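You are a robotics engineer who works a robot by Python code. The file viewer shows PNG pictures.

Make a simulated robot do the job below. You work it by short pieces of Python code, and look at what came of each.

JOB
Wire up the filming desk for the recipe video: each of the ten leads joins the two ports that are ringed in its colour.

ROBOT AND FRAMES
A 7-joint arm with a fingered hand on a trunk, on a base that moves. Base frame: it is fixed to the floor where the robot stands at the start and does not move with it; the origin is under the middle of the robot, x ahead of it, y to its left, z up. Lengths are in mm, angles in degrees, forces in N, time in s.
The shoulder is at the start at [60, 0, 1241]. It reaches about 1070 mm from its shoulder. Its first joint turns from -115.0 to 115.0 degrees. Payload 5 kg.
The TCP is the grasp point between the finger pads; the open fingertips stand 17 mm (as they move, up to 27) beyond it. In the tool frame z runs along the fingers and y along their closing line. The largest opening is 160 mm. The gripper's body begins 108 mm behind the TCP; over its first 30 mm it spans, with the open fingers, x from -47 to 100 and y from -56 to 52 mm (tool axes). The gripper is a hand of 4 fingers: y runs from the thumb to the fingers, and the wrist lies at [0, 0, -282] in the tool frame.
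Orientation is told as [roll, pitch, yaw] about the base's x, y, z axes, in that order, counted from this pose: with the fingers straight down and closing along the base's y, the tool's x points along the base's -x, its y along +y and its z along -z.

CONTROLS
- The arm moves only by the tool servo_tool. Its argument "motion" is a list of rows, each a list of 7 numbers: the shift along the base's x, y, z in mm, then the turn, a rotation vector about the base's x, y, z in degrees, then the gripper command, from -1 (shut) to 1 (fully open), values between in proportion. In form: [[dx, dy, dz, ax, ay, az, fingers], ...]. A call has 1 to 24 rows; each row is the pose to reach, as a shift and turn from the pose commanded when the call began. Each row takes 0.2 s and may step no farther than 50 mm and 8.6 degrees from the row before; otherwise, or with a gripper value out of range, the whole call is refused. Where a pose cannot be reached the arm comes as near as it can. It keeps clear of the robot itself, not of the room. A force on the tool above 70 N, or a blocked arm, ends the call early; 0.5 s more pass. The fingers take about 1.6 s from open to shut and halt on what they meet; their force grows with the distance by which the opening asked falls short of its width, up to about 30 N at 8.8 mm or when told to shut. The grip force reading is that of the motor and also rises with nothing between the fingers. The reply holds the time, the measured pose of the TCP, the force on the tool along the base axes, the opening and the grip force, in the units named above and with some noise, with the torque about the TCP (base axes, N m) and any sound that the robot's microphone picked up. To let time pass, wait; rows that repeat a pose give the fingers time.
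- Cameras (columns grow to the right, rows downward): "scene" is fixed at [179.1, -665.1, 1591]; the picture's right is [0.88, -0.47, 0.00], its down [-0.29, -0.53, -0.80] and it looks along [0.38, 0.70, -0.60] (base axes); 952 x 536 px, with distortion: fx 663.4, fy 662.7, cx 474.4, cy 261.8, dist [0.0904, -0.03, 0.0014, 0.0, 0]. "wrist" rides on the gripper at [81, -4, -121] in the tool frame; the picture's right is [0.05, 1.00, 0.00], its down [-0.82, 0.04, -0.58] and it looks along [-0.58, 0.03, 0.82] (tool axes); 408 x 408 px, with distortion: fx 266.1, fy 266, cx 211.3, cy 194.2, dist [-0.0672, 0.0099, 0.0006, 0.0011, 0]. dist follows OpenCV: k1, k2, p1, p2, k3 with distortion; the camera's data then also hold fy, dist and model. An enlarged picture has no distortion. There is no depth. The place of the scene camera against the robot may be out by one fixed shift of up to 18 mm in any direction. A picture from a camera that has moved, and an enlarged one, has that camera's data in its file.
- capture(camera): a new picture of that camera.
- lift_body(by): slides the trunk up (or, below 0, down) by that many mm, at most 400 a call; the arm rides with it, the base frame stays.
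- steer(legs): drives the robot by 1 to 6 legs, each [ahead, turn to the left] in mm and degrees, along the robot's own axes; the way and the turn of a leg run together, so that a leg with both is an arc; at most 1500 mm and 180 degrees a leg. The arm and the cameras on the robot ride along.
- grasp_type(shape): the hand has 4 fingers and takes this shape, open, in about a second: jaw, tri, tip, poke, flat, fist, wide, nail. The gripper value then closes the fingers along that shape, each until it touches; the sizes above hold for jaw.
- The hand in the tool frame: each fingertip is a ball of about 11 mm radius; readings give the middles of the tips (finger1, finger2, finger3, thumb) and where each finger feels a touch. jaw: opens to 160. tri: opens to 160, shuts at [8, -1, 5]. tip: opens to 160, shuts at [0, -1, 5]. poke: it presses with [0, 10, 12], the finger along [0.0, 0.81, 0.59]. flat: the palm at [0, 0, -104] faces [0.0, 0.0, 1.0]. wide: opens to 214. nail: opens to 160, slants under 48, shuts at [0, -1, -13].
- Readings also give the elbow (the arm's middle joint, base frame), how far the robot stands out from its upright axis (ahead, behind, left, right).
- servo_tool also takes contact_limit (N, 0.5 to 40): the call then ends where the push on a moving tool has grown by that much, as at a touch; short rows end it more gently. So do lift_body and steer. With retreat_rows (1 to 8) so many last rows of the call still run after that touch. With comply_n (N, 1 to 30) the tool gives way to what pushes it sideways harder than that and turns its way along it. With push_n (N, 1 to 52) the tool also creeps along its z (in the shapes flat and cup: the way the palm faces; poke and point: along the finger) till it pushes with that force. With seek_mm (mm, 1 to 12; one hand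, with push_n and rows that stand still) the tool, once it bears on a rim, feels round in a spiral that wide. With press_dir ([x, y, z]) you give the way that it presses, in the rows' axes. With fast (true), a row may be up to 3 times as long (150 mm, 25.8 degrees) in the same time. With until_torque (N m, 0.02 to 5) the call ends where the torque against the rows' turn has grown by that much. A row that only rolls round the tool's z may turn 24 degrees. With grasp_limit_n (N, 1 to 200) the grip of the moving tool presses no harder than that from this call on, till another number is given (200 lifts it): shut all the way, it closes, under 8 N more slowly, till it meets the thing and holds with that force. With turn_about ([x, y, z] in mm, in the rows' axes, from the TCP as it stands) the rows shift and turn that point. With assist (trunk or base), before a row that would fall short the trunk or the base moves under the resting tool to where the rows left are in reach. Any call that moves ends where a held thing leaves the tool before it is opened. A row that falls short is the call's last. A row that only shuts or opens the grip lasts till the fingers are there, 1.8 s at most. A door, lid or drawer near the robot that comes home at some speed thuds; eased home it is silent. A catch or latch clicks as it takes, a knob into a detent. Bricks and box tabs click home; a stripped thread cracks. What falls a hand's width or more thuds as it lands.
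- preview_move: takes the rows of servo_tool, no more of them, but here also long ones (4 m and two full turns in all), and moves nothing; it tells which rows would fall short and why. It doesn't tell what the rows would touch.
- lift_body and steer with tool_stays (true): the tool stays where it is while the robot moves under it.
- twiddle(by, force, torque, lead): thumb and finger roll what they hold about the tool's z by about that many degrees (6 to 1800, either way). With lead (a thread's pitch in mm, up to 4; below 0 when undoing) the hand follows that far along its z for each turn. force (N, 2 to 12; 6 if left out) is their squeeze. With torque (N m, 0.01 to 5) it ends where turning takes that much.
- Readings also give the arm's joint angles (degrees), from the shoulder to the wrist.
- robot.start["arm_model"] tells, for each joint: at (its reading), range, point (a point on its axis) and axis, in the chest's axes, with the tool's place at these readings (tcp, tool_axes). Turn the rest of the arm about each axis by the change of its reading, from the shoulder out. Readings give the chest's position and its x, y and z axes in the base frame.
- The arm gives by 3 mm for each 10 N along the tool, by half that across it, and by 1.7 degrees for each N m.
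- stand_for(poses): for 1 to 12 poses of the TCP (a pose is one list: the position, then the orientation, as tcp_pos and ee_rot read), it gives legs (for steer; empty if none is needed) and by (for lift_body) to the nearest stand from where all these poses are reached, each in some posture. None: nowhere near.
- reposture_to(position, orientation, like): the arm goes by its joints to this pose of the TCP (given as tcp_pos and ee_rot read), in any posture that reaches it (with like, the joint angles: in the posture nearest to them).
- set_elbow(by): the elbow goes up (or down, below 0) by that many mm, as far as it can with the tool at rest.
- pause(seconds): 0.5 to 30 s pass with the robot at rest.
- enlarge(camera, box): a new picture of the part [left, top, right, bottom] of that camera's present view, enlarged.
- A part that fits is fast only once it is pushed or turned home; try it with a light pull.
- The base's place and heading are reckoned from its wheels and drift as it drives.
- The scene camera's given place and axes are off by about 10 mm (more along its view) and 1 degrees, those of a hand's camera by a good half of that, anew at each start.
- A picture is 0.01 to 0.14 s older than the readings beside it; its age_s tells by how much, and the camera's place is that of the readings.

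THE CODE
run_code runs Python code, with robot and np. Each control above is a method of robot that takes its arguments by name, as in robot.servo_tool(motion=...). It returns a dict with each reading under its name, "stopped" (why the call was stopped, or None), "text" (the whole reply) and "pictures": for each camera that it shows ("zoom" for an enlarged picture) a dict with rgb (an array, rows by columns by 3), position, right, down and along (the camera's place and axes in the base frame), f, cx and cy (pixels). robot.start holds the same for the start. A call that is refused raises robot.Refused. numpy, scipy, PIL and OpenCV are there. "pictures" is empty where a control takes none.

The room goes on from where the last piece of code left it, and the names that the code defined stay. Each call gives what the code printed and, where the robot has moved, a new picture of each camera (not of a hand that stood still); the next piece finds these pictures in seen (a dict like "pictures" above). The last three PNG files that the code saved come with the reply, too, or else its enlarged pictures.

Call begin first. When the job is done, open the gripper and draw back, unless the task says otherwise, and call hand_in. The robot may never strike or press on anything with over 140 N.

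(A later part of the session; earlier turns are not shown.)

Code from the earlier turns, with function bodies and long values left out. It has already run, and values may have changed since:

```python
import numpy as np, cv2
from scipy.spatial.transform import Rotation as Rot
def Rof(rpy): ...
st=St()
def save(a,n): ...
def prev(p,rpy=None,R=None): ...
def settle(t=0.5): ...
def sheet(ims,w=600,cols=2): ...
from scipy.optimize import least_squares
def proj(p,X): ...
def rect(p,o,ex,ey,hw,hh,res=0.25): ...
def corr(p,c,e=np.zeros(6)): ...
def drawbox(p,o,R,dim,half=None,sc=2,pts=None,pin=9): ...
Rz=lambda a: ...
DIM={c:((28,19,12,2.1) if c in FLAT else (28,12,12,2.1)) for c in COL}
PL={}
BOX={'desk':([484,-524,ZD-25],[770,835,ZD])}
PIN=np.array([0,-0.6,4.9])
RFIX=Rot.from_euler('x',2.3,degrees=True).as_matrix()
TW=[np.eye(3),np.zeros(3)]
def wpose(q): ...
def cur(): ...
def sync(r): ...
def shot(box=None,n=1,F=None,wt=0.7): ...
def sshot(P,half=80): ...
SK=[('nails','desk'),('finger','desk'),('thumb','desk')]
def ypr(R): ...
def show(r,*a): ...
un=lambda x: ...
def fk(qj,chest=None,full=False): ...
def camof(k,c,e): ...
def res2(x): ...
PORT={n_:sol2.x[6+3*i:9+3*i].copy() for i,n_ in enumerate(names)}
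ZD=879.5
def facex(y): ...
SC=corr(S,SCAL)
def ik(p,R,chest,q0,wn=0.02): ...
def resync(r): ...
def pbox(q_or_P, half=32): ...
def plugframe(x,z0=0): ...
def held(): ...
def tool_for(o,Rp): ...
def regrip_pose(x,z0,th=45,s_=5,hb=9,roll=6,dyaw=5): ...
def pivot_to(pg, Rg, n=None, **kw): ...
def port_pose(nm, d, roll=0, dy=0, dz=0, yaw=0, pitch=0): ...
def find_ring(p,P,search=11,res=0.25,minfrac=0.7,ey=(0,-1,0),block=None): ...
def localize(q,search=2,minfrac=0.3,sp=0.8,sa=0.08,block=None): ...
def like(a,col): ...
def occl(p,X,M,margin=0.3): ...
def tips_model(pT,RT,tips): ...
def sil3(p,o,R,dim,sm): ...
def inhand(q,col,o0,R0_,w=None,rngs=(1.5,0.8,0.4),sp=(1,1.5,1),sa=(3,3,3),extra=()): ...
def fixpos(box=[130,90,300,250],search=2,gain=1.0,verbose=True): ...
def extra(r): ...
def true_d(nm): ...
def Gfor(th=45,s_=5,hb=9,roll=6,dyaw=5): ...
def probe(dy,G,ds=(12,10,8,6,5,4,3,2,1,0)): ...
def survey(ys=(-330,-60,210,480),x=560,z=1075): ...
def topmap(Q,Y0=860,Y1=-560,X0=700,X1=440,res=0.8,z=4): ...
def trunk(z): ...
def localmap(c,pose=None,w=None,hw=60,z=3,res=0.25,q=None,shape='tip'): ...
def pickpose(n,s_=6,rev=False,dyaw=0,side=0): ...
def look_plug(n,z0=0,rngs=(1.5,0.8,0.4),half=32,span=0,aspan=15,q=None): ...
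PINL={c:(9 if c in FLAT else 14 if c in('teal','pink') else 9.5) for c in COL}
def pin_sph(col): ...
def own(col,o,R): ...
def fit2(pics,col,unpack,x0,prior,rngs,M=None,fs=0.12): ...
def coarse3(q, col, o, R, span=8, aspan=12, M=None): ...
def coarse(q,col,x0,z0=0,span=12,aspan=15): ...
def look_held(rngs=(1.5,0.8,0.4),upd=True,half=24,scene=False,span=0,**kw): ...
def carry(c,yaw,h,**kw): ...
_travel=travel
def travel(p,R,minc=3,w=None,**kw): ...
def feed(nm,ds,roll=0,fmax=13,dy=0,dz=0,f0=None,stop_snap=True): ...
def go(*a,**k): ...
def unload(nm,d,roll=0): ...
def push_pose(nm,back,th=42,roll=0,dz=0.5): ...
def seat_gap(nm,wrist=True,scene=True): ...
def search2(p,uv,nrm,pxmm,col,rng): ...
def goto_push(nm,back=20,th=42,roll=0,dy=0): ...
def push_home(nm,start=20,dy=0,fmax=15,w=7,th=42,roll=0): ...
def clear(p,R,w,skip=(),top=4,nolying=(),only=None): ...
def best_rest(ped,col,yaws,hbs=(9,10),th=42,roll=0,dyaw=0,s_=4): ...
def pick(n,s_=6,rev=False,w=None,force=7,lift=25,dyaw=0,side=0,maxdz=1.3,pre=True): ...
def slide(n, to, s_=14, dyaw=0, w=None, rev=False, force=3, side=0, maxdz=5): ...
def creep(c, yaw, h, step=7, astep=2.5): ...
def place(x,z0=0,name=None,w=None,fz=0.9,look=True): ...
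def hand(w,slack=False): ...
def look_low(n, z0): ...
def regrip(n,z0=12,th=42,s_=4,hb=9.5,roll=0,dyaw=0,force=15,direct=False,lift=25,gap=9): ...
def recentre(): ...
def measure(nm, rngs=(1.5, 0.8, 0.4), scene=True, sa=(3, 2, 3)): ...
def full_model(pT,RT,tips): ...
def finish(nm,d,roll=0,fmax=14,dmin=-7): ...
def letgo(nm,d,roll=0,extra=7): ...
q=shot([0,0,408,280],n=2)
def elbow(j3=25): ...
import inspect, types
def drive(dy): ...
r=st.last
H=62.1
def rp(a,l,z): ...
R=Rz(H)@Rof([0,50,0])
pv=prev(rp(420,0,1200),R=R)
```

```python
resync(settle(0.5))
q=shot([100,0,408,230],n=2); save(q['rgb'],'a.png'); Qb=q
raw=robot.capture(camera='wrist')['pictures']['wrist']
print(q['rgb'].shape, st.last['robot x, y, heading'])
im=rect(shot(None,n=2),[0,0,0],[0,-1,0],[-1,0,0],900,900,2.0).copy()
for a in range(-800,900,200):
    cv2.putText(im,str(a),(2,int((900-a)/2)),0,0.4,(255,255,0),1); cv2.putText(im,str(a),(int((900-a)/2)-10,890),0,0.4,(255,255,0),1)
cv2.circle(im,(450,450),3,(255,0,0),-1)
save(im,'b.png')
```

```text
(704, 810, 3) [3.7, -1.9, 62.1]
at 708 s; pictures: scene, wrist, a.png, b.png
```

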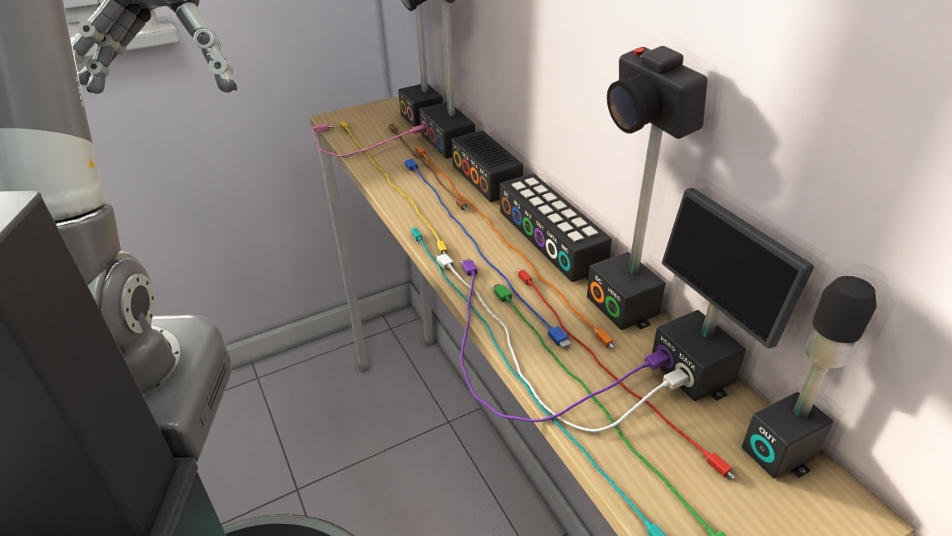

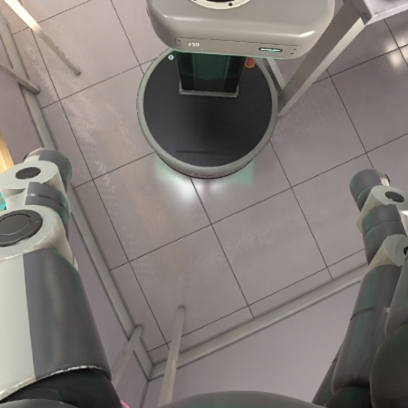

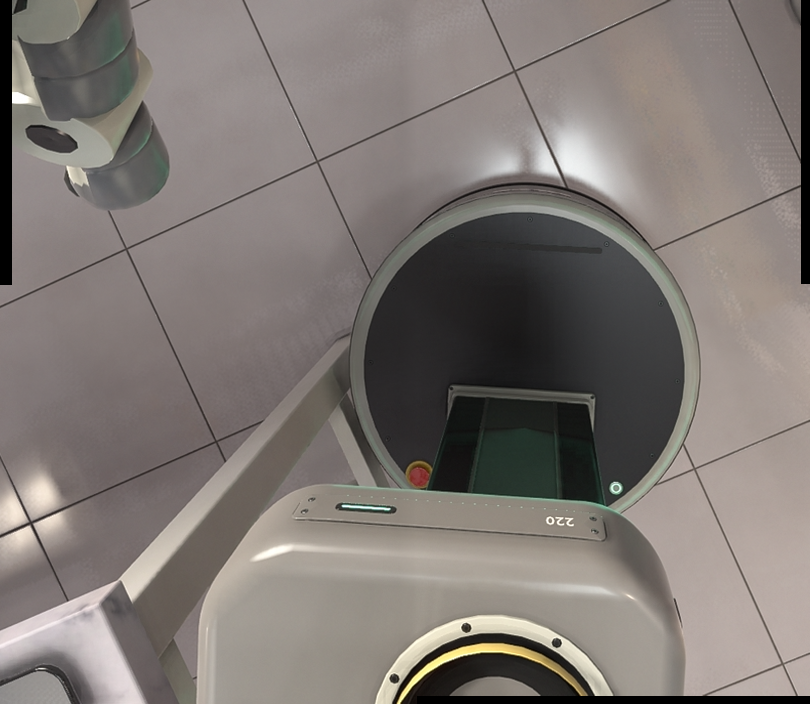

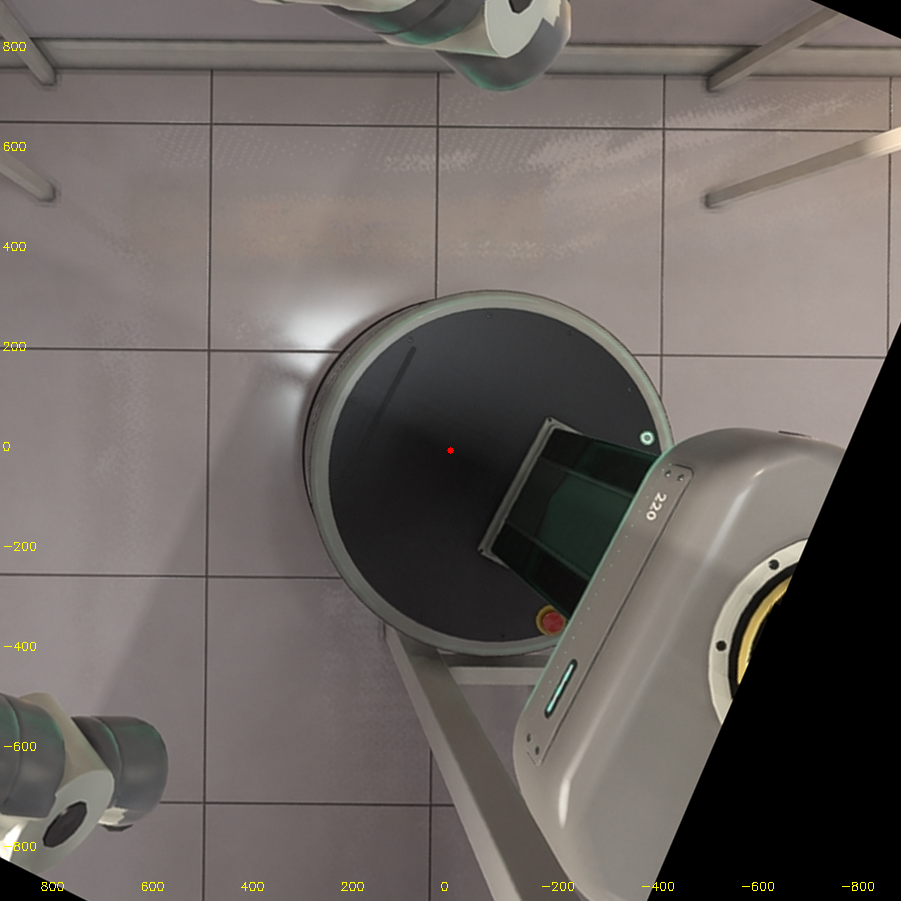

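```python
r=_travel(rp(380,0,1200),Rz(H)@Rof([0,0,0]),guard=False,w=30); print(r['joint angles'])
def legs(L):
    for leg in L:
        r=robot.steer(legs=[[float(leg[0]),float(leg[1])]]); resync(r); print(leg,r['stopped'],r['robot x, y, heading'],r['tcp_pos'],r.get('heard'))
        if r['stopped']: raise RuntimeError('steer stopped')
    return r
r=legs([[120,0],[0,28],[125,0]])
h=r['robot x, y, heading']
r=legs([[0,-h[2]]]); h=r['robot x, y, heading']
r=legs([[-(h[0]-12),0]])
q=r['pictures'].get('scene'); 
if q: print(q['position'],SC['position'],q['along'],SC['along'])
```

```text
[0.1, -17.0, -0.2, 109.7, -33.7, 105.7, -123.4]
[120, 0] None [57.5, 103.6, 62.2] [234.4, 440.9, 1200.4] None
[0, 28] None [56.5, 108.5, 89.4] [61.0, 484.2, 1200.6] None
[125, 0] None [57.1, 235.4, 89.3] [64.6, 612.0, 1200.8] None
[0, -89.3] None [56.4, 234.1, 0.2] [436.8, 234.5, 1198.9] None
[-44.4, 0] None [9.9, 231.3, 0.6] [391.2, 233.5, 1198.7] None
at 720 s; pictures: scene, wrist
```

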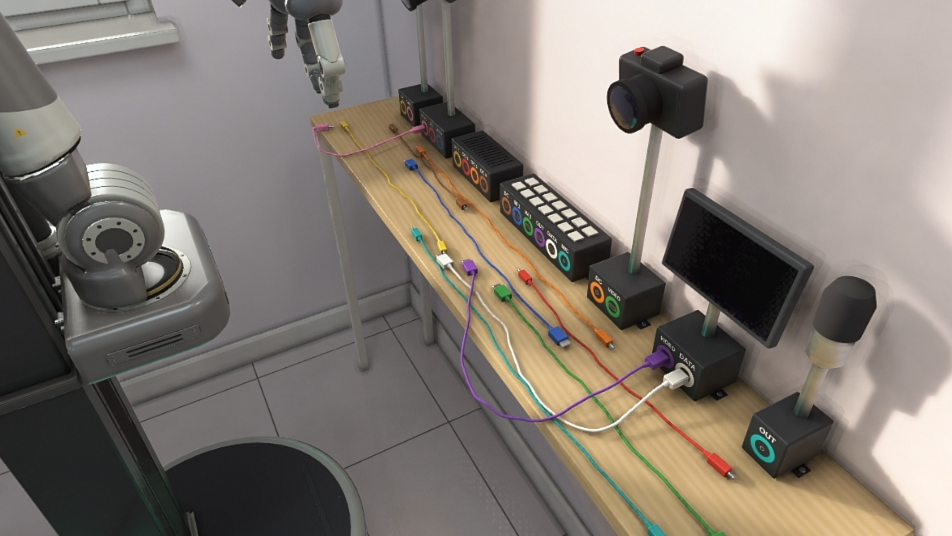

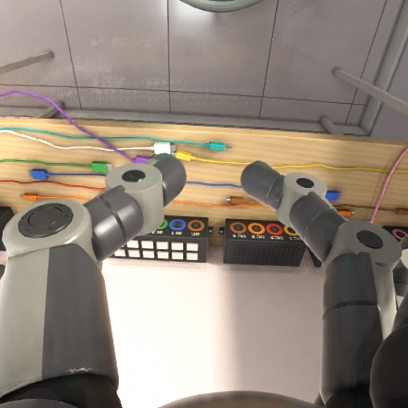

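```python
z=robot.capture(camera='scene')['pictures']['scene']; print(z['position'],SC['position'],z['along'],SC['along'])
def reloc(pts,rpy=(0,-20,0),big=14):
    global TW
    data=[]
    for i,p in enumerate(pts):
        r=travel(p,Rof(list(rpy)),w=160); sync(settle(0.5))
        for rep in range(2):
            q=shot([40,40,380,250],n=1)
            if rep==0:
                qq,e,ns=localize(q,search=big,minfrac=.6,sp=30,sa=1.0); print('coarse',e.round(1),ns)
                dcoarse=(wpose(qq)[0]-wpose(q)[0],wpose(qq)[1]@wpose(q)[1].T,wpose(q)[0])
            else:
                qq=corr(q,np.zeros(6),e0)
            e0=e if rep==0 else e0
            qq,e2,ns=localize(qq,search=2,minfrac=0.5,sp=5,sa=0.3)
            # keep the ring points: seen by the uncorrected camera -> true
            for n_,inl in ns:
                P=PORT[n_]; A1=np.array([qq['right'],qq['down'],qq['along']]); A0=np.array([q['right'],q['down'],q['along']])
                Pw=q['position']+A0.T@(A1@(P-qq['position'])); data.append((TW[0].T@(Pw-TW[1]),P))
            print(i,rep,e2.round(2),len(ns))
    B=np.array([d[0] for d in data]); W_=np.array([d[1] for d in data])
    f=lambda x:((B@Rz(x[0]).T+x[1:])-W_).ravel()
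    x=least_squares(f,np.zeros(4),loss='soft_l1').x; res=f(x).reshape(-1,3); print('TW',x,'rms',res.std(0))
    TW=[Rz(x[0]),x[1:]]; return B,W_,res
print(TW)
B_,W__,res=reloc([(520,130,1040),(520,370,1040),(510,620,1040)])
print(np.c_[W__[:,1],res].round(1))
save(shot()['rgb'],'a.png')
```

```text
[ 179.1 -665.1 1591. ] [ 169.18 -676.58 1590.01] [ 0.38  0.7  -0.6 ] [ 0.35  0.71 -0.62]
[array([[1., 0., 0.],
       [0., 1., 0.],
       [0., 0., 1.]]), array([0., 0., 0.])]
coarse [-5.6  1.7 -1.7  0.2 -0.5  0.1] [('S_green', np.float64(0.64)), ('S_purple', np.float64(0.6))]
0 0 [ 1.03 -0.21  1.44 -0.18  0.28  0.18] 7
0 1 [ 0.97 -0.15  1.35 -0.18  0.26  0.17] 7
coarse [0. 0. 0. 0. 0. 0.] []
1 0 [0. 0. 0. 0. 0. 0.] 0
1 1 [0. 0. 0. 0. 0. 0.] 0
coarse [0. 0. 0. 0. 0. 0.] []
2 0 [0. 0. 0. 0. 0. 0.] 0
2 1 [0. 0. 0. 0. 0. 0.] 0
TW [ 0.26 -3.2  -0.39  0.77] rms [0.01 0.   0.03]
[[307.4   0.    0.    0. ]
 [219.4   0.    0.    0. ]
 [181.3   0.    0.    0. ]
 [143.3   0.    0.   -0. ]
 [105.3   0.    0.   -0. ]
 [ 67.3  -0.    0.   -0. ]
 [ 29.3  -0.    0.   -0. ]
 [307.4  -0.   -0.    0.1]
 [219.4  -0.   -0.    0. ]
 [181.3  -0.   -0.    0. ]
 [143.3  -0.   -0.   -0. ]
 [105.3  -0.   -0.   -0. ]
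 [ 67.3   0.   -0.   -0. ]
 [ 29.3   0.   -0.   -0. ]]
at 729 s; pictures: scene, wrist, a.png
```

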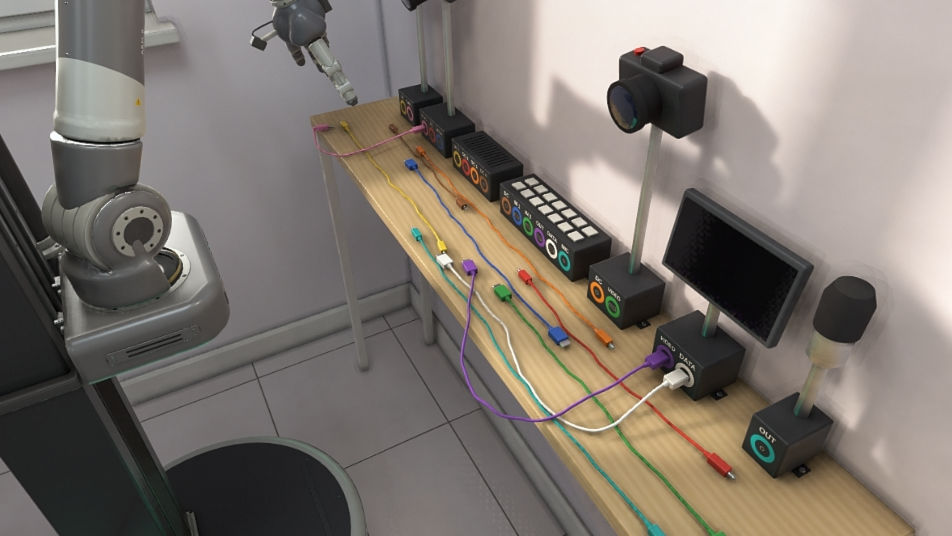

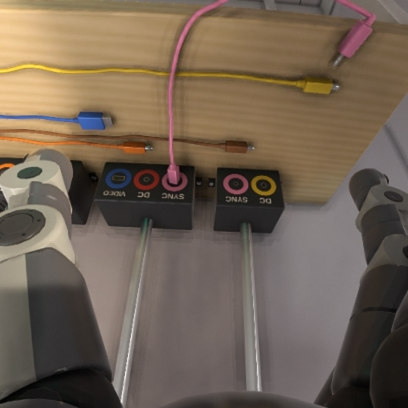

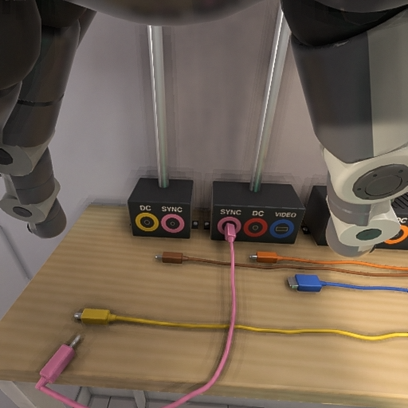

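```python
q=shot([80,130,330,240],n=2)
im=q['rgb'].copy()
for n_,P in PORT.items():
    u=proj(q,P); cv2.drawMarker(im,(int(u[0]),int(u[1])),(0,255,0),0,12,1)
save(im,'a.png')
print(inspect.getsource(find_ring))
for n_ in ['L_yellow','L_pink','A_pink','A_red','A_blue']:
    o=find_ring(q,PORT[n_],search=14,minfrac=.5)
    print(n_,None if o is None else {k:v for k,v in o.items() if k not in('euv','er')})
```

```text
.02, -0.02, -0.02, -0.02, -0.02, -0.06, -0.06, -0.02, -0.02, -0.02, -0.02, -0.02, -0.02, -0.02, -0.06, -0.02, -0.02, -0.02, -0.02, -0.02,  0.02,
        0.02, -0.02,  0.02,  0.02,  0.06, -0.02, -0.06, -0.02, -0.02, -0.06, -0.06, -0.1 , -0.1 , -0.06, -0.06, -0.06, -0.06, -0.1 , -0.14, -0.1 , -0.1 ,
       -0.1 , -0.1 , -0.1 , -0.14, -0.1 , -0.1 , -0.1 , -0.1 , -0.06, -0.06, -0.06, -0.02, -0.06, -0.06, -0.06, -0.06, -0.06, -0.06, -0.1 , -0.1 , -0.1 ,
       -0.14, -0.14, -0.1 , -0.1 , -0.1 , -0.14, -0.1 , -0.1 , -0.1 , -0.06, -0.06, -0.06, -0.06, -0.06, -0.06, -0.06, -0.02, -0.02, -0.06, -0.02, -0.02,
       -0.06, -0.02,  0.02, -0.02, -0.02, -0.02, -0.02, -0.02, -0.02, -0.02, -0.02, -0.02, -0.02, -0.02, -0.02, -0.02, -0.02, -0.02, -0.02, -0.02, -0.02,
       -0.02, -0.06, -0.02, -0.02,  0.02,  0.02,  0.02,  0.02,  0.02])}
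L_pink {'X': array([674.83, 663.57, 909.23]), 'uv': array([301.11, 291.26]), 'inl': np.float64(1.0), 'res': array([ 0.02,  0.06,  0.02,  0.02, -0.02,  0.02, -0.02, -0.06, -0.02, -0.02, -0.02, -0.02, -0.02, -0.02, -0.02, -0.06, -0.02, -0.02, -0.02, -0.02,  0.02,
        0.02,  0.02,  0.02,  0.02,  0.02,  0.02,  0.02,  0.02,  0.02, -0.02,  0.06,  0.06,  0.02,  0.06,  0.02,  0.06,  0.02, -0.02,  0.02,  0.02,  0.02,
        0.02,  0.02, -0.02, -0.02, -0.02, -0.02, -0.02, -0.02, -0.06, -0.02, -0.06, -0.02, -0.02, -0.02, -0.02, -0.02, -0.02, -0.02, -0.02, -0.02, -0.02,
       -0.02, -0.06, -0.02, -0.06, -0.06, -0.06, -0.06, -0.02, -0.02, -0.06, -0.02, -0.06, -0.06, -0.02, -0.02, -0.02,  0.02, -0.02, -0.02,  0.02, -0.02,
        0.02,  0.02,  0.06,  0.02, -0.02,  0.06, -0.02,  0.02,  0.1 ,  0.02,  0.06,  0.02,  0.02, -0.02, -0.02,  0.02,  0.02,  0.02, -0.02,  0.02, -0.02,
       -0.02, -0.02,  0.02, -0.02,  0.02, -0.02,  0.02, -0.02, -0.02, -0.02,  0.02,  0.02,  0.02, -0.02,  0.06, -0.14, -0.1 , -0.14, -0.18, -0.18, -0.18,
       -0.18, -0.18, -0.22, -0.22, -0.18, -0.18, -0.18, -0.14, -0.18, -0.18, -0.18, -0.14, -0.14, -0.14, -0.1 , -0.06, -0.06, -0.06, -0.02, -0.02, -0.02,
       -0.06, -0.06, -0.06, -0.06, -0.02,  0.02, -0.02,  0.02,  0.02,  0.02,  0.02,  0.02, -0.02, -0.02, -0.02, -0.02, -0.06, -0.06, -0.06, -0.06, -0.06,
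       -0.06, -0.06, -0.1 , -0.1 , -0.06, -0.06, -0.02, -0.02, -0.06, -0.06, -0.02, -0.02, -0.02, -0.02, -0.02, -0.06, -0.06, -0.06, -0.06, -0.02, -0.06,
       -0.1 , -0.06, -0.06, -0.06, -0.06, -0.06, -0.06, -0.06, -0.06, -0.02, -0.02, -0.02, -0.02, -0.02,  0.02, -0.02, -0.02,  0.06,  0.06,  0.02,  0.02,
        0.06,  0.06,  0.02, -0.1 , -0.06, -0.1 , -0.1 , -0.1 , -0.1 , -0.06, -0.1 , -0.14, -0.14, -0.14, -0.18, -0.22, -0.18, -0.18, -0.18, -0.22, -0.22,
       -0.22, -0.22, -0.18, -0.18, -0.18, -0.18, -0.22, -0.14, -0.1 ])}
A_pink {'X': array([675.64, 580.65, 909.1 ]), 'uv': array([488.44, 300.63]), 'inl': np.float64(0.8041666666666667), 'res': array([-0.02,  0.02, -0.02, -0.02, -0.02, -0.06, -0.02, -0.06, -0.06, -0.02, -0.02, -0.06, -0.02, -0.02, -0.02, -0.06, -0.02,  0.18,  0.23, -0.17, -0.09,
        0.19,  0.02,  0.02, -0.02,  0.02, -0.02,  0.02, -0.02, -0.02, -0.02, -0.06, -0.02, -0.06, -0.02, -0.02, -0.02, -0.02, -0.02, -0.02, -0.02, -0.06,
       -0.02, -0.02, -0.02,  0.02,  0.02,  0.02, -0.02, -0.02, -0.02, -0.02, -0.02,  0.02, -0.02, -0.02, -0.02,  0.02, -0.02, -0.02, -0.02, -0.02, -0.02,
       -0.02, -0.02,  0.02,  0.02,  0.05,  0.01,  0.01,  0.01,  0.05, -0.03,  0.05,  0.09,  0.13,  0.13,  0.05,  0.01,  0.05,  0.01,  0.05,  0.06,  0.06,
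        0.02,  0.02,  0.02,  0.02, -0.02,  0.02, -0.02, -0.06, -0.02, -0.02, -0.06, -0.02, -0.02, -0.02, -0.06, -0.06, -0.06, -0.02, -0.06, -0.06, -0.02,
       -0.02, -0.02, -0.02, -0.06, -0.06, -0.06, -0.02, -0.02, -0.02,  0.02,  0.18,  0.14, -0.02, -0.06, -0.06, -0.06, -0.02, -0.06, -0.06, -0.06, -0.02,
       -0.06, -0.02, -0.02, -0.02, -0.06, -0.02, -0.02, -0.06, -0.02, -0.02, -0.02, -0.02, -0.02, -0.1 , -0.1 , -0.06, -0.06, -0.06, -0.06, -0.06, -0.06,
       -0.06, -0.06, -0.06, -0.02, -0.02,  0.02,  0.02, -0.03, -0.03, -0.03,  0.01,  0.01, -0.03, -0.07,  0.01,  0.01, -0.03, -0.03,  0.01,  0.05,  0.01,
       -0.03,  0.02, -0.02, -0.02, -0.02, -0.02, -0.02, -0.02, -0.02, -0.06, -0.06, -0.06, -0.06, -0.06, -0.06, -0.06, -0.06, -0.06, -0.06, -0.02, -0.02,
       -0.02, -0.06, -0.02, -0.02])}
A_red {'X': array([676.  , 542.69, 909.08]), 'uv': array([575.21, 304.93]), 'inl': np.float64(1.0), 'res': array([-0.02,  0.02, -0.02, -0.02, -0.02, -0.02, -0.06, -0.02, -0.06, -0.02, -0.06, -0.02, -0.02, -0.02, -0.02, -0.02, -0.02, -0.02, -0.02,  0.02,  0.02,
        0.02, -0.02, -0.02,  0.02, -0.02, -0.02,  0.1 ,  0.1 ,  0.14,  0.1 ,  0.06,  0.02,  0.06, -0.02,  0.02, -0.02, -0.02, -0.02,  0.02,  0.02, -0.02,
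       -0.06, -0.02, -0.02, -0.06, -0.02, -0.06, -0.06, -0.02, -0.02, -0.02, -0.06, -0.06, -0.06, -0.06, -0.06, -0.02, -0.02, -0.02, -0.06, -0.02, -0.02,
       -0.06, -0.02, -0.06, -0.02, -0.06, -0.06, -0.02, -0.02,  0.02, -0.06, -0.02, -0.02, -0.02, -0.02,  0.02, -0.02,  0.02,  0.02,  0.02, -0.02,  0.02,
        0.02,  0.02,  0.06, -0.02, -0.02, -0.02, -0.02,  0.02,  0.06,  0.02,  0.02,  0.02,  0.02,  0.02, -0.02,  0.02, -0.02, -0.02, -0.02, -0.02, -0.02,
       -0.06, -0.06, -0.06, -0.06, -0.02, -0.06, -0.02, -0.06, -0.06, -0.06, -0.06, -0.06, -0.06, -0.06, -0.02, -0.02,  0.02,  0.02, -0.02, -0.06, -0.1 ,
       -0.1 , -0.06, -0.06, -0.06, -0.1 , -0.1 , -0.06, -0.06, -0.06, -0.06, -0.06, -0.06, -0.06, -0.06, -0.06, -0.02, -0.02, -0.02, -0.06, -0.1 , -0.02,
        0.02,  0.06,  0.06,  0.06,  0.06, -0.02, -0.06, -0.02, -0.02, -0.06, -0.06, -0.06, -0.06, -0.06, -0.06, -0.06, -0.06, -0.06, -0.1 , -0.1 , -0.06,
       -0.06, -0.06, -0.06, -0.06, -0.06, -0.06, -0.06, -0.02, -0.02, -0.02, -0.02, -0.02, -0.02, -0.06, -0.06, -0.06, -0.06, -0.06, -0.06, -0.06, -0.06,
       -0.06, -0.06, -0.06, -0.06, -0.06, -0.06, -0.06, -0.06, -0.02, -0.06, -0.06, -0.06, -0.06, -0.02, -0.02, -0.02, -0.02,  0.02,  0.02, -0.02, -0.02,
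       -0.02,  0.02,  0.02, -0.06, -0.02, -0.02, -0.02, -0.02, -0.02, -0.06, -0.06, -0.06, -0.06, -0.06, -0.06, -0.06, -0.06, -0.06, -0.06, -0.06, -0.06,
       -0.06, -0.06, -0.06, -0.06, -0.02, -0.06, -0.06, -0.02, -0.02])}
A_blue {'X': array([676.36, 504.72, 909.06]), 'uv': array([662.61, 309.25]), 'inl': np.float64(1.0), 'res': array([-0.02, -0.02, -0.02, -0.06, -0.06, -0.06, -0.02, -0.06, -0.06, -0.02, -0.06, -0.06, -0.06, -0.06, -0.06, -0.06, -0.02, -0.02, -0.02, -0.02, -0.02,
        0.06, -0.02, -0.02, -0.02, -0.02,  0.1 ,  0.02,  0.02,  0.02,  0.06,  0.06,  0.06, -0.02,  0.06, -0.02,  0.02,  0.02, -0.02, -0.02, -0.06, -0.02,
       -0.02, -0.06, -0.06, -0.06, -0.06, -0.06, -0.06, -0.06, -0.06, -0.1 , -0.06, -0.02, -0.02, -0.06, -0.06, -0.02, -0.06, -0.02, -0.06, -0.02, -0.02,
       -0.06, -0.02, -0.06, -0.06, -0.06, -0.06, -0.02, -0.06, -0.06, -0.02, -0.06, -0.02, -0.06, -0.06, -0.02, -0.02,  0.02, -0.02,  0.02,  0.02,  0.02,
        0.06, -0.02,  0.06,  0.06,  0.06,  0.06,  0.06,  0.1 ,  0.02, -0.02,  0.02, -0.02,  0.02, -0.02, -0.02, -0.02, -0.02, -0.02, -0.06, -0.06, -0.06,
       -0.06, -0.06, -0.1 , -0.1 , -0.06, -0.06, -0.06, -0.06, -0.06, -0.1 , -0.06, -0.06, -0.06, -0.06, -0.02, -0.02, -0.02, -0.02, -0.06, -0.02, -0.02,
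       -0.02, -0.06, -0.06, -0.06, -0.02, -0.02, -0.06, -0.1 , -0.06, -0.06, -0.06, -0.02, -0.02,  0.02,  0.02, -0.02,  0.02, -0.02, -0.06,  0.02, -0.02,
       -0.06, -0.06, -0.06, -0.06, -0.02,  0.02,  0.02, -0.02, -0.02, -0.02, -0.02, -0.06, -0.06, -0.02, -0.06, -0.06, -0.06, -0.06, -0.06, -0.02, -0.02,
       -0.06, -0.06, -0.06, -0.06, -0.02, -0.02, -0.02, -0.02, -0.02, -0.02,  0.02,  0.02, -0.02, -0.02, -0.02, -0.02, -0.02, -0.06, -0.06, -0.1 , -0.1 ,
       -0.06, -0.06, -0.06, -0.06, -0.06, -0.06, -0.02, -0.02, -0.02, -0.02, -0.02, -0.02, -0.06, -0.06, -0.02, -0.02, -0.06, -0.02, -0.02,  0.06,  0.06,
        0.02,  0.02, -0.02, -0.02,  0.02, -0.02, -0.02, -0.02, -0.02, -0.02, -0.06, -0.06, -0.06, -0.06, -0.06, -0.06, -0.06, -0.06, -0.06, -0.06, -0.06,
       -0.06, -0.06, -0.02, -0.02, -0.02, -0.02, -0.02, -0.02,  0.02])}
at 729 s; pictures: a.png
```

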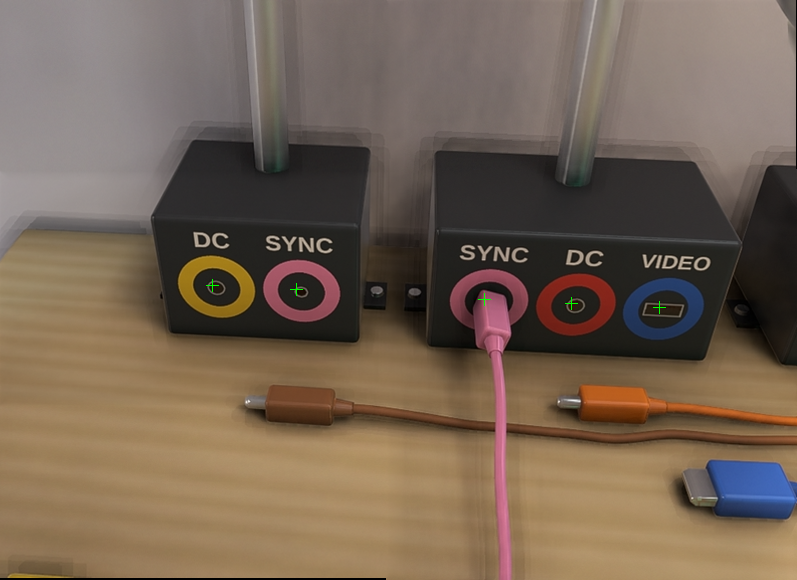

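```python
def reloc(pts,rpy=(0,-20,0),big=14,box=[80,120,330,240]):
    global TW
    data=[]
    for i,p in enumerate(pts):
        r=travel(p,Rof(list(rpy)),w=160); sync(settle(0.5))
        for rep in range(2):
            q=shot(box,n=2)
            qq,e,ns=localize(q,search=big,minfrac=.6,sp=10,sa=0.15)
            qq,e2,ns=localize(qq,search=2,minfrac=0.5,sp=5,sa=0.1)
            for n_,inl in ns:
                P=PORT[n_]; A1=np.array([qq['right'],qq['down'],qq['along']]); A0=np.array([q['right'],q['down'],q['along']])
                Pw=q['position']+A0.T@(A1@(P-qq['position'])); data.append((TW[0].T@(Pw-TW[1]),P))
            print(i,rep,e.round(2),e2.round(2),len(ns))
    B=np.array([d[0] for d in data]); W_=np.array([d[1] for d in data])
    f=lambda x:((B@Rz(x[0]).T+x[1:])-W_).ravel()
    x=least_squares(f,np.zeros(4),loss='soft_l1').x; res=f(x).reshape(-1,3); print('TW',x,'rms',res.std(0))
    TW=[Rz(x[0]),x[1:]]; return B,W_,res
B_,W__,res=reloc([(510,620,1040),(520,370,1040),(520,130,1040)])
save(shot()['rgb'],'a.png')
```

```text
0 0 [ 1.08  1.12  0.02 -0.04  0.22 -0.  ] [ 0.11 -0.    0.13 -0.    0.03  0.  ] 5
0 1 [ 1.1   1.12  0.04 -0.04  0.22 -0.  ] [ 0.11  0.03  0.14 -0.    0.03 -0.  ] 5
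1 0 [-0.47 -0.81 -0.7  -0.07  0.05  0.07] [ 0.02  0.01  0.02 -0.    0.   -0.  ] 6
1 1 [-0.42 -0.8  -0.64 -0.07  0.07  0.07] [ 0.01  0.   -0.   -0.    0.    0.  ] 6
2 0 [-0.51 -0.19  0.04  0.1   0.14  0.  ] [ 0.04 -0.01  0.04  0.    0.01  0.  ] 6
2 1 [-0.48 -0.15  0.07  0.09  0.15 -0.  ] [ 0.04 -0.04  0.05  0.    0.01  0.  ] 6
TW [ 0.13 -4.5   1.24 -0.1 ] rms [0.28 0.68 0.2 ]
at 736 s; pictures: scene, wrist, a.png
```

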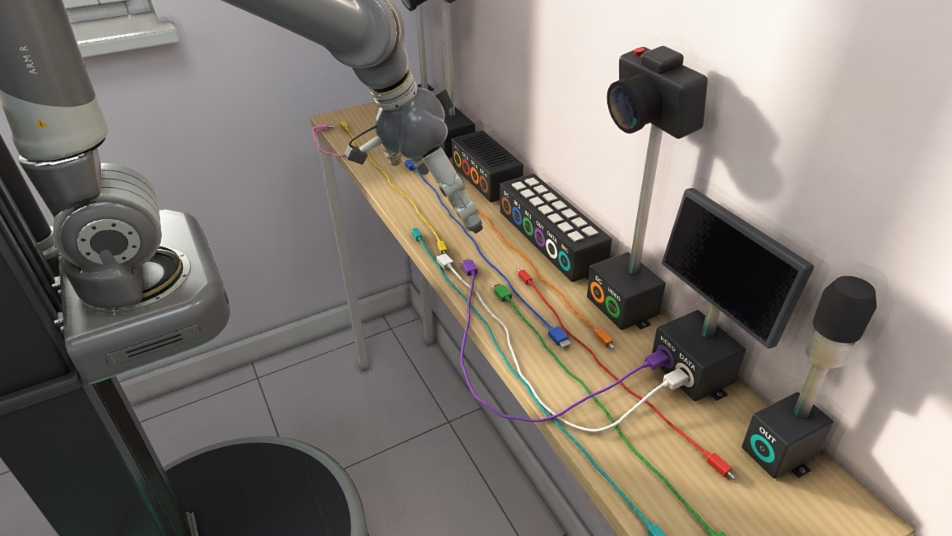

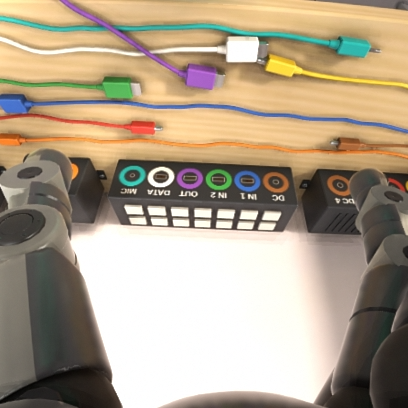

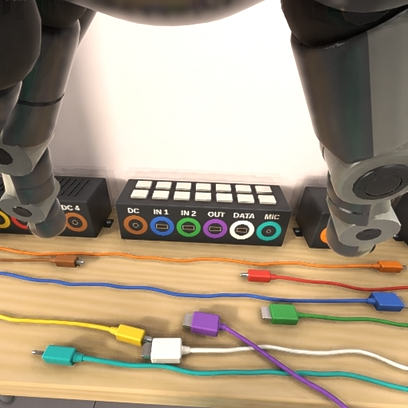

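```python
r=travel([480,600,1040],Rof([0,-5,0]),w=60)
r=travel([490,745,965],Rof([0,0,-30]),w=40); print(r['joint angles'])
PL['pink+']=np.array([497,752,-33.]); PL['yellow+']=np.array([535,735,91.])
q=shot(pbox([500,745,ZD+6],60),n=2)
im=localmap([500,745],q=q,hw=55,z=6); 
save(sheet([q['rgb'],im,sshot([495,745,ZD+6],30)['rgb']],500,2),'a.png')
```

```text
[-40.6, 41.5, 15.4, 69.6, -35.0, 83.7, -27.9]
at 743 s; pictures: scene, wrist, a.png
```

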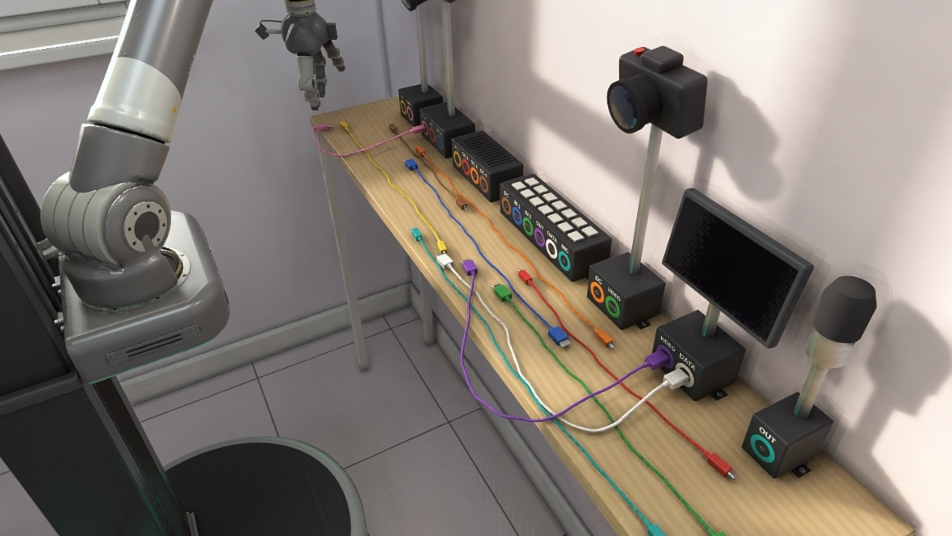

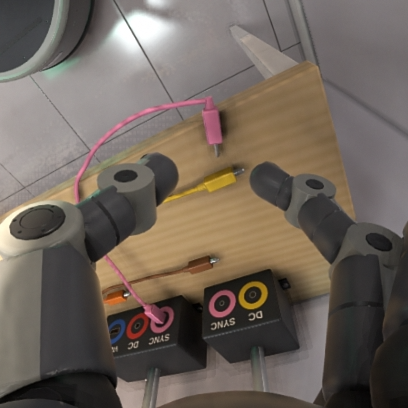

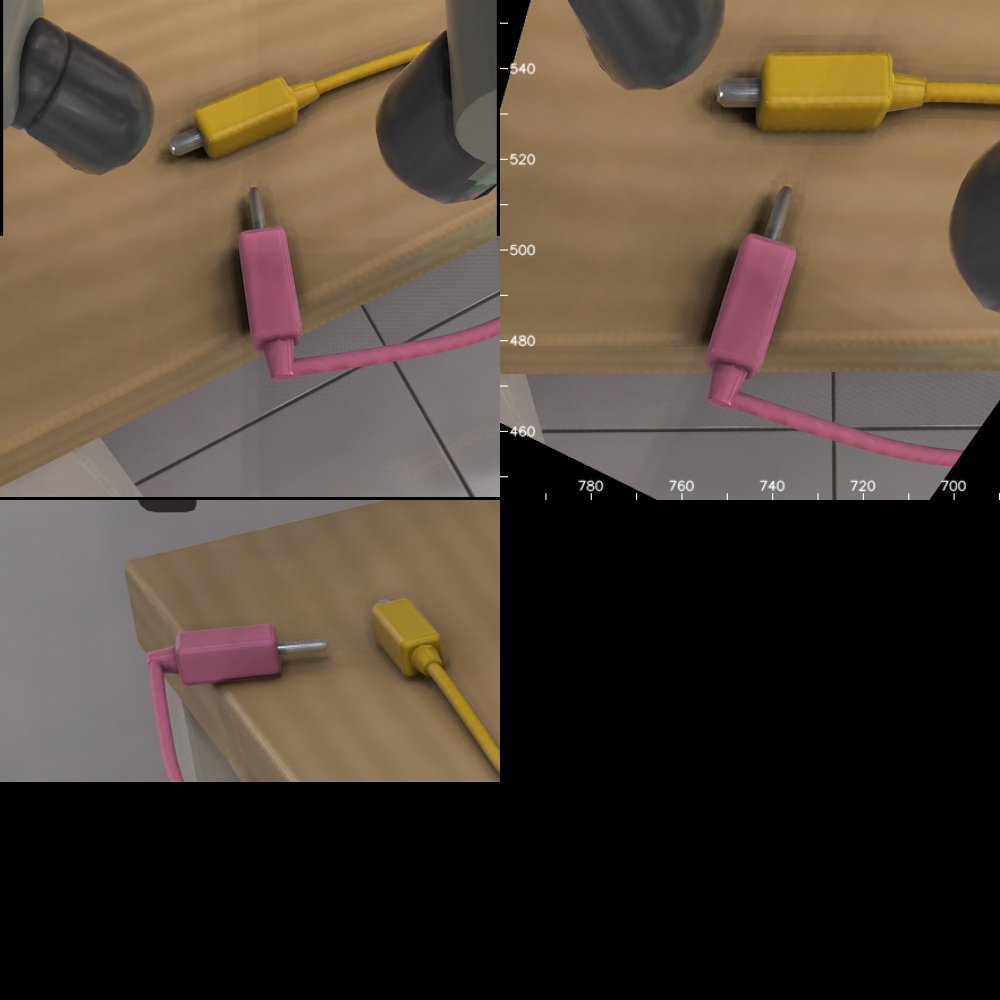

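```python
def fit6(pics,col,x0,z0=0,sp=(3,3,2),sa=(4,10,6),rngs=(3,2,1,0.5),M=None):
    def un(e):
        R=Rz(x0[2]+e[5])@Rot.from_euler('xy',e[3:5],degrees=True).as_matrix(); return np.array([x0[0],x0[1],ZD+6+z0])+e[:3]+R@[14,0,0],R,DIM[col]
    e,info=fit2(pics,col,un,np.zeros(6),lambda e:0.3*e/np.r_[sp,sa],rngs,M)
    o,R,_=un(e); print('fit6',e,info['inl'],info['tot'],'sd',info['sd'].round(1))
    info['im']=[drawbox(d[0],o,R,DIM[col],sc=400,pts=d[2],half=int(24*d[0]['f']/np.linalg.norm(o-d[0]['position'])),pin=PINL[col]) for d in info['D']]
    return o,R,info
q1=shot(pbox([487,745,ZD+6],34))
zs,e,ns=localize(sshot([580,690,ZD+20],65),search=2,minfrac=0.3,sp=0.8); print(e,ns)
z1=corr(sshot([487,745,ZD+6],30),np.zeros(6),e)
o,R,info=fit6([q1,z1],'pink',[487,745,-20],M=tips_model(*cur(),st.last['fingertips']))
ims=info['im']
r=travel([455,750,950],Rof([0,-40,-20]),w=40); print(r['joint angles'])
q2=shot(pbox([487,745,ZD+6],34))
o,R,info=fit6([q1,q2,z1],'pink',[487,745,-20],M=tips_model(*cur(),st.last['fingertips'])); print(o,ypr(R))
ims+=info['im']
# desk edge from the first view
im=localmap([487,745],q=q1,hw=30,z=0,res=0.15)
save(sheet(ims+[im],400,3),'a.png')
```

```text
[-0.44 -0.35 -0.1   0.02 -0.04 -0.01] [('L_yellow', np.float64(0.97)), ('L_pink', np.float64(0.99)), ('A_pink', np.float64(0.79)), ('A_red', np.float64(0.72))]
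fit6 [ 0.03  0.16  0.39  0.47 -0.3   2.58] 228 231 sd [0.1 0.  0.  0.5 0.3 0.2]
[-67.8, 38.2, 0.9, 86.6, -67.5, 75.1, 2.8]
fit6 [ 0.04  0.19  0.38  0.52 -0.28  2.56] 229 325 sd [0.1 0.  0.  0.5 0.3 0.2]
[500.39 741.   885.95] [  0.52  -0.28 -17.44]
at 745 s; pictures: scene, wrist, a.png
```

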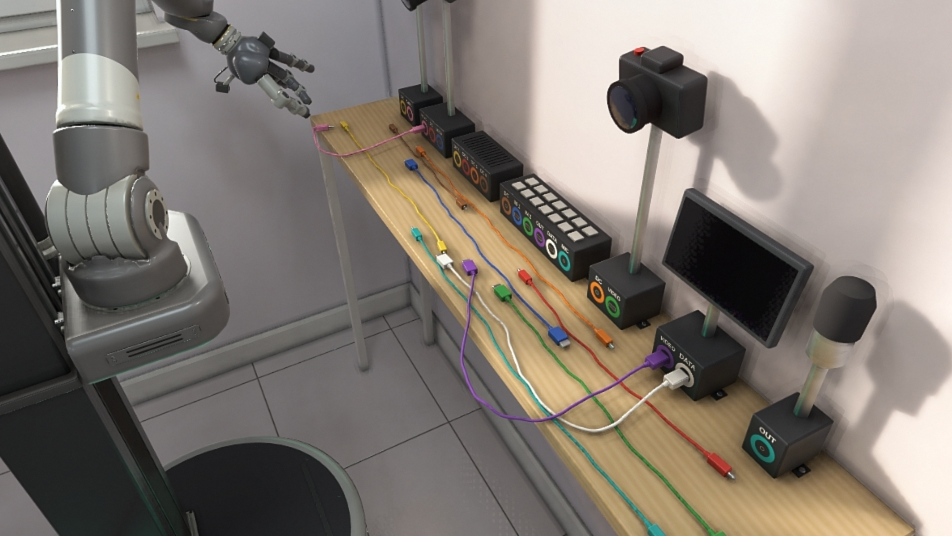

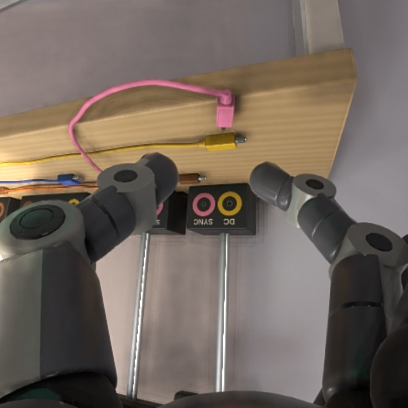

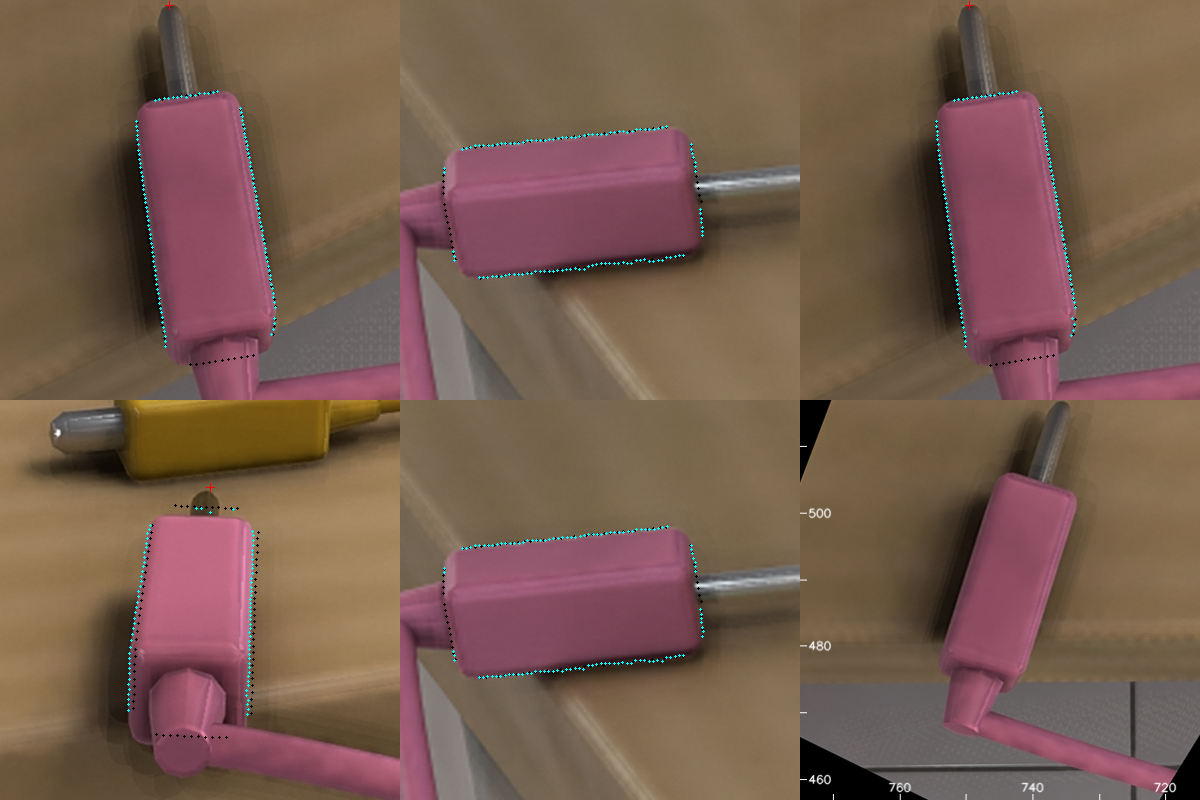

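```python
PL['pink+']=np.array([487.0,745.2,-17.4]); PL['yellow+'],i_=look_plug('yellow+',span=8,q=shot(pbox([535,728,ZD+6],45)))
print(PIN,ypr(RFIX))
desk0=BOX['desk']; BOX['desk']=([480.5,-524,854.5],[770,835,879.5])
st.slack=False
out=[]
for th in (42,48,54,60):
  for s_ in (3,4):
    for roll in (0,5,10,15):
        for hb in np.arange(8,14,0.5):
            pg,Rg=regrip_pose(PL['pink+'],0,th,s_,hb,roll,0)
            c=min(clear(pg,Rg,ww,only='desk',top=1)[0] for ww in (10,15,19))
            if c[0]>0.3: out.append((th,s_,roll,hb,c)); break
for o_ in out: print(o_)
save(i_['im'],'a.png')
```

```text
look yellow+ [533.55 729.89  90.46] d [-1.45 -5.11 -0.54] 89 108 0.8641499876976013
[ 0.  -0.6  4.9] [2.3 0.  0. ]
(42, 3, 5, np.float64(13.0), (0.5, 'nails', 'desk'))
(48, 3, 0, np.float64(13.5), (0.7, 'nails', 'desk'))
(48, 3, 5, np.float64(13.0), (0.7, 'nails', 'desk'))
(48, 4, 0, np.float64(13.5), (0.7, 'nails', 'desk'))
(48, 4, 5, np.float64(13.5), (0.4, 'nails', 'desk'))
(54, 3, 0, np.float64(12.5), (0.4, 'nails', 'desk'))
(54, 3, 5, np.float64(13.5), (0.5, 'nails', 'desk'))
(54, 4, 0, np.float64(12.5), (0.4, 'nails', 'desk'))
(60, 3, 0, np.float64(12.0), (0.7, 'nails', 'desk'))
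(60, 3, 5, np.float64(13.5), (0.5, 'nails', 'desk'))
(60, 4, 0, np.float64(13.5), (0.4, 'nails', 'desk'))
at 745 s; pictures: a.png
```

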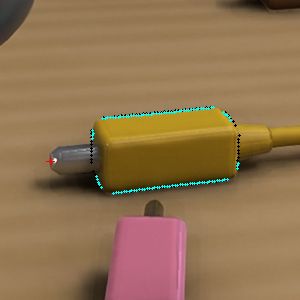

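```python
for yaw in (-15,0,20,40,60,75,90):
    o_=best_rest('yellow+','pink',[yaw],hbs=(9.5,10.5))
    print(yaw,[(round(t[0],1),t[2],t[3],t[4],t[6][1:]) for t in o_[:3]])
pg,Rg=pickpose('pink+',s_=14); print(clear(pg,Rg,20,SK,nolying=['pink+']))
save(localmap(PL['pink+'],(pg,Rg),(20,11),q=q1,hw=35,res=0.15),'a.png')
```

```text
-15 [(0.8, 10.5, 0, np.float64(0.0), ('nails', 'yellow+pin')), (0.8, 10.5, 0, np.float64(2.0), ('nails', 'yellow+pin')), (0.7, 10.5, 0, np.float64(4.0), ('nails', 'yellow+'))]
0 [(0.3, 10.5, 0, np.float64(0.0), ('nails', 'yellow+boot')), (0.3, 10.5, 0, np.float64(2.0), ('nails', 'yellow+boot')), (0.2, 10.5, 0, np.float64(4.0), ('nails', 'yellow+boot'))]
20 [(1.7, 10.5, -3, np.float64(-8.0), ('nails', 'yellow+')), (1.3, 10.5, -1.5, np.float64(-6.0), ('nails', 'yellow+')), (1.0, 9.5, -3, np.float64(-8.0), ('nails', 'yellow+'))]
40 [(2.2, 10.5, -3, np.float64(-6.0), ('thumb', 'yellow+boot')), (1.9, 10.5, 0, np.float64(-2.0), ('thumb', 'yellow+')), (1.9, 10.5, -1.5, np.float64(-4.0), ('thumb', 'yellow+boot'))]
60 [(2.7, 10.5, -3, np.float64(-2.0), ('thumb', 'yellow+')), (2.3, 10.5, -1.5, np.float64(-2.0), ('thumb', 'yellow+')), (2.0, 9.5, -3, np.float64(-2.0), ('thumb', 'yellow+'))]
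75 [(2.5, 10.5, -3, np.float64(0.0), ('thumb', 'yellow+')), (2.2, 10.5, 0, np.float64(0.0), ('thumb', 'yellow+')), (2.2, 10.5, -1.5, np.float64(0.0), ('thumb', 'yellow+'))]
90 [(4.2, 10.5, -3, np.float64(0.0), ('thumb', 'yellow+')), (4.1, 10.5, 0, np.float64(0.0), ('thumb', 'yellow+')), (4.1, 10.5, -1.5, np.float64(0.0), ('thumb', 'yellow+'))]
[(29.7, 'finger', 'yellow+pin'), (30.0, 'idleF', 'desk'), (31.3, 'finger', 'yellow+'), (32.9, 'nails', 'yellow+pin')]
at 745 s; pictures: a.png
```

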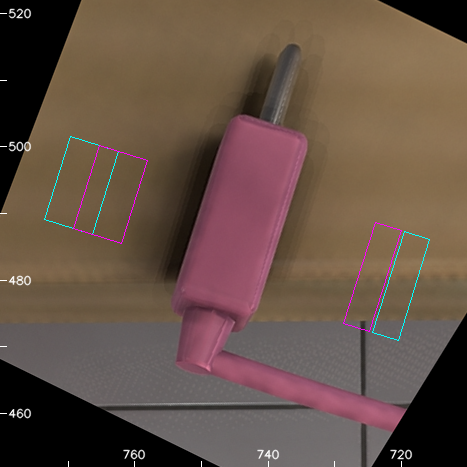

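```python
r=travel([470,748,950],Rof([0,0,-17]),w=20)
ims=pick('pink+',s_=10,lift=16,force=7)
r=creep([503,738],10,25)
ims+=look_held(span=2)['im']; print(st.last['joint angles'])
save(sheet(ims,330,4),'a.png')
```

```text
[(30.6, 'idleF', 'desk'), (33.7, 'finger', 'yellow+pin')]
look pink+ [488.22 745.67 -17.52] d [ 1.22  0.47 -0.12] 112 112 0.9040949940681458
down -1.3 w 19.9 gf 0.2 F [0.32, -0.25, 2.85] tips [-0.2, 19.8, 5.7] [0.0, -23.6, 4.4] [30.3, 122.0, -11.4] touch [None, [-0.1, 17.8, 19.3], None, [-7.7, -25.3, 19.2]] 
shut w 8.8 gf 6.9 F [-0.61, -1.12, 3.16] tips [-0.4, 12.6, 6.3] [0.6, -18.2, 3.7] [29.9, 108.6, -1.3] touch [None, [-0.5, 5.1, 6.9], None, [-1.4, -12.2, 11.0]] 
lifted w 8.2 7.3 [0.1, -0.18, -0.19]
held d [-1.35 -0.49 -0.09] [ 1.41 -0.05 -0.52] 51 64 sd [0.1 0.8 1.5 2.5 0.4]
creep [503, 738] w 8.2 7.1 [-0.5, -0.6, -0.5]
held d [-0.02  0.05  0.07] [ 0.26 -0.59  0.23] 52 53 sd [0.1 0.8 1.4 2.4 0.4]
[-35.4, 45.0, 22.0, 72.6, -38.5, 77.3, -63.3]
at 760 s; pictures: scene, wrist, a.png
```

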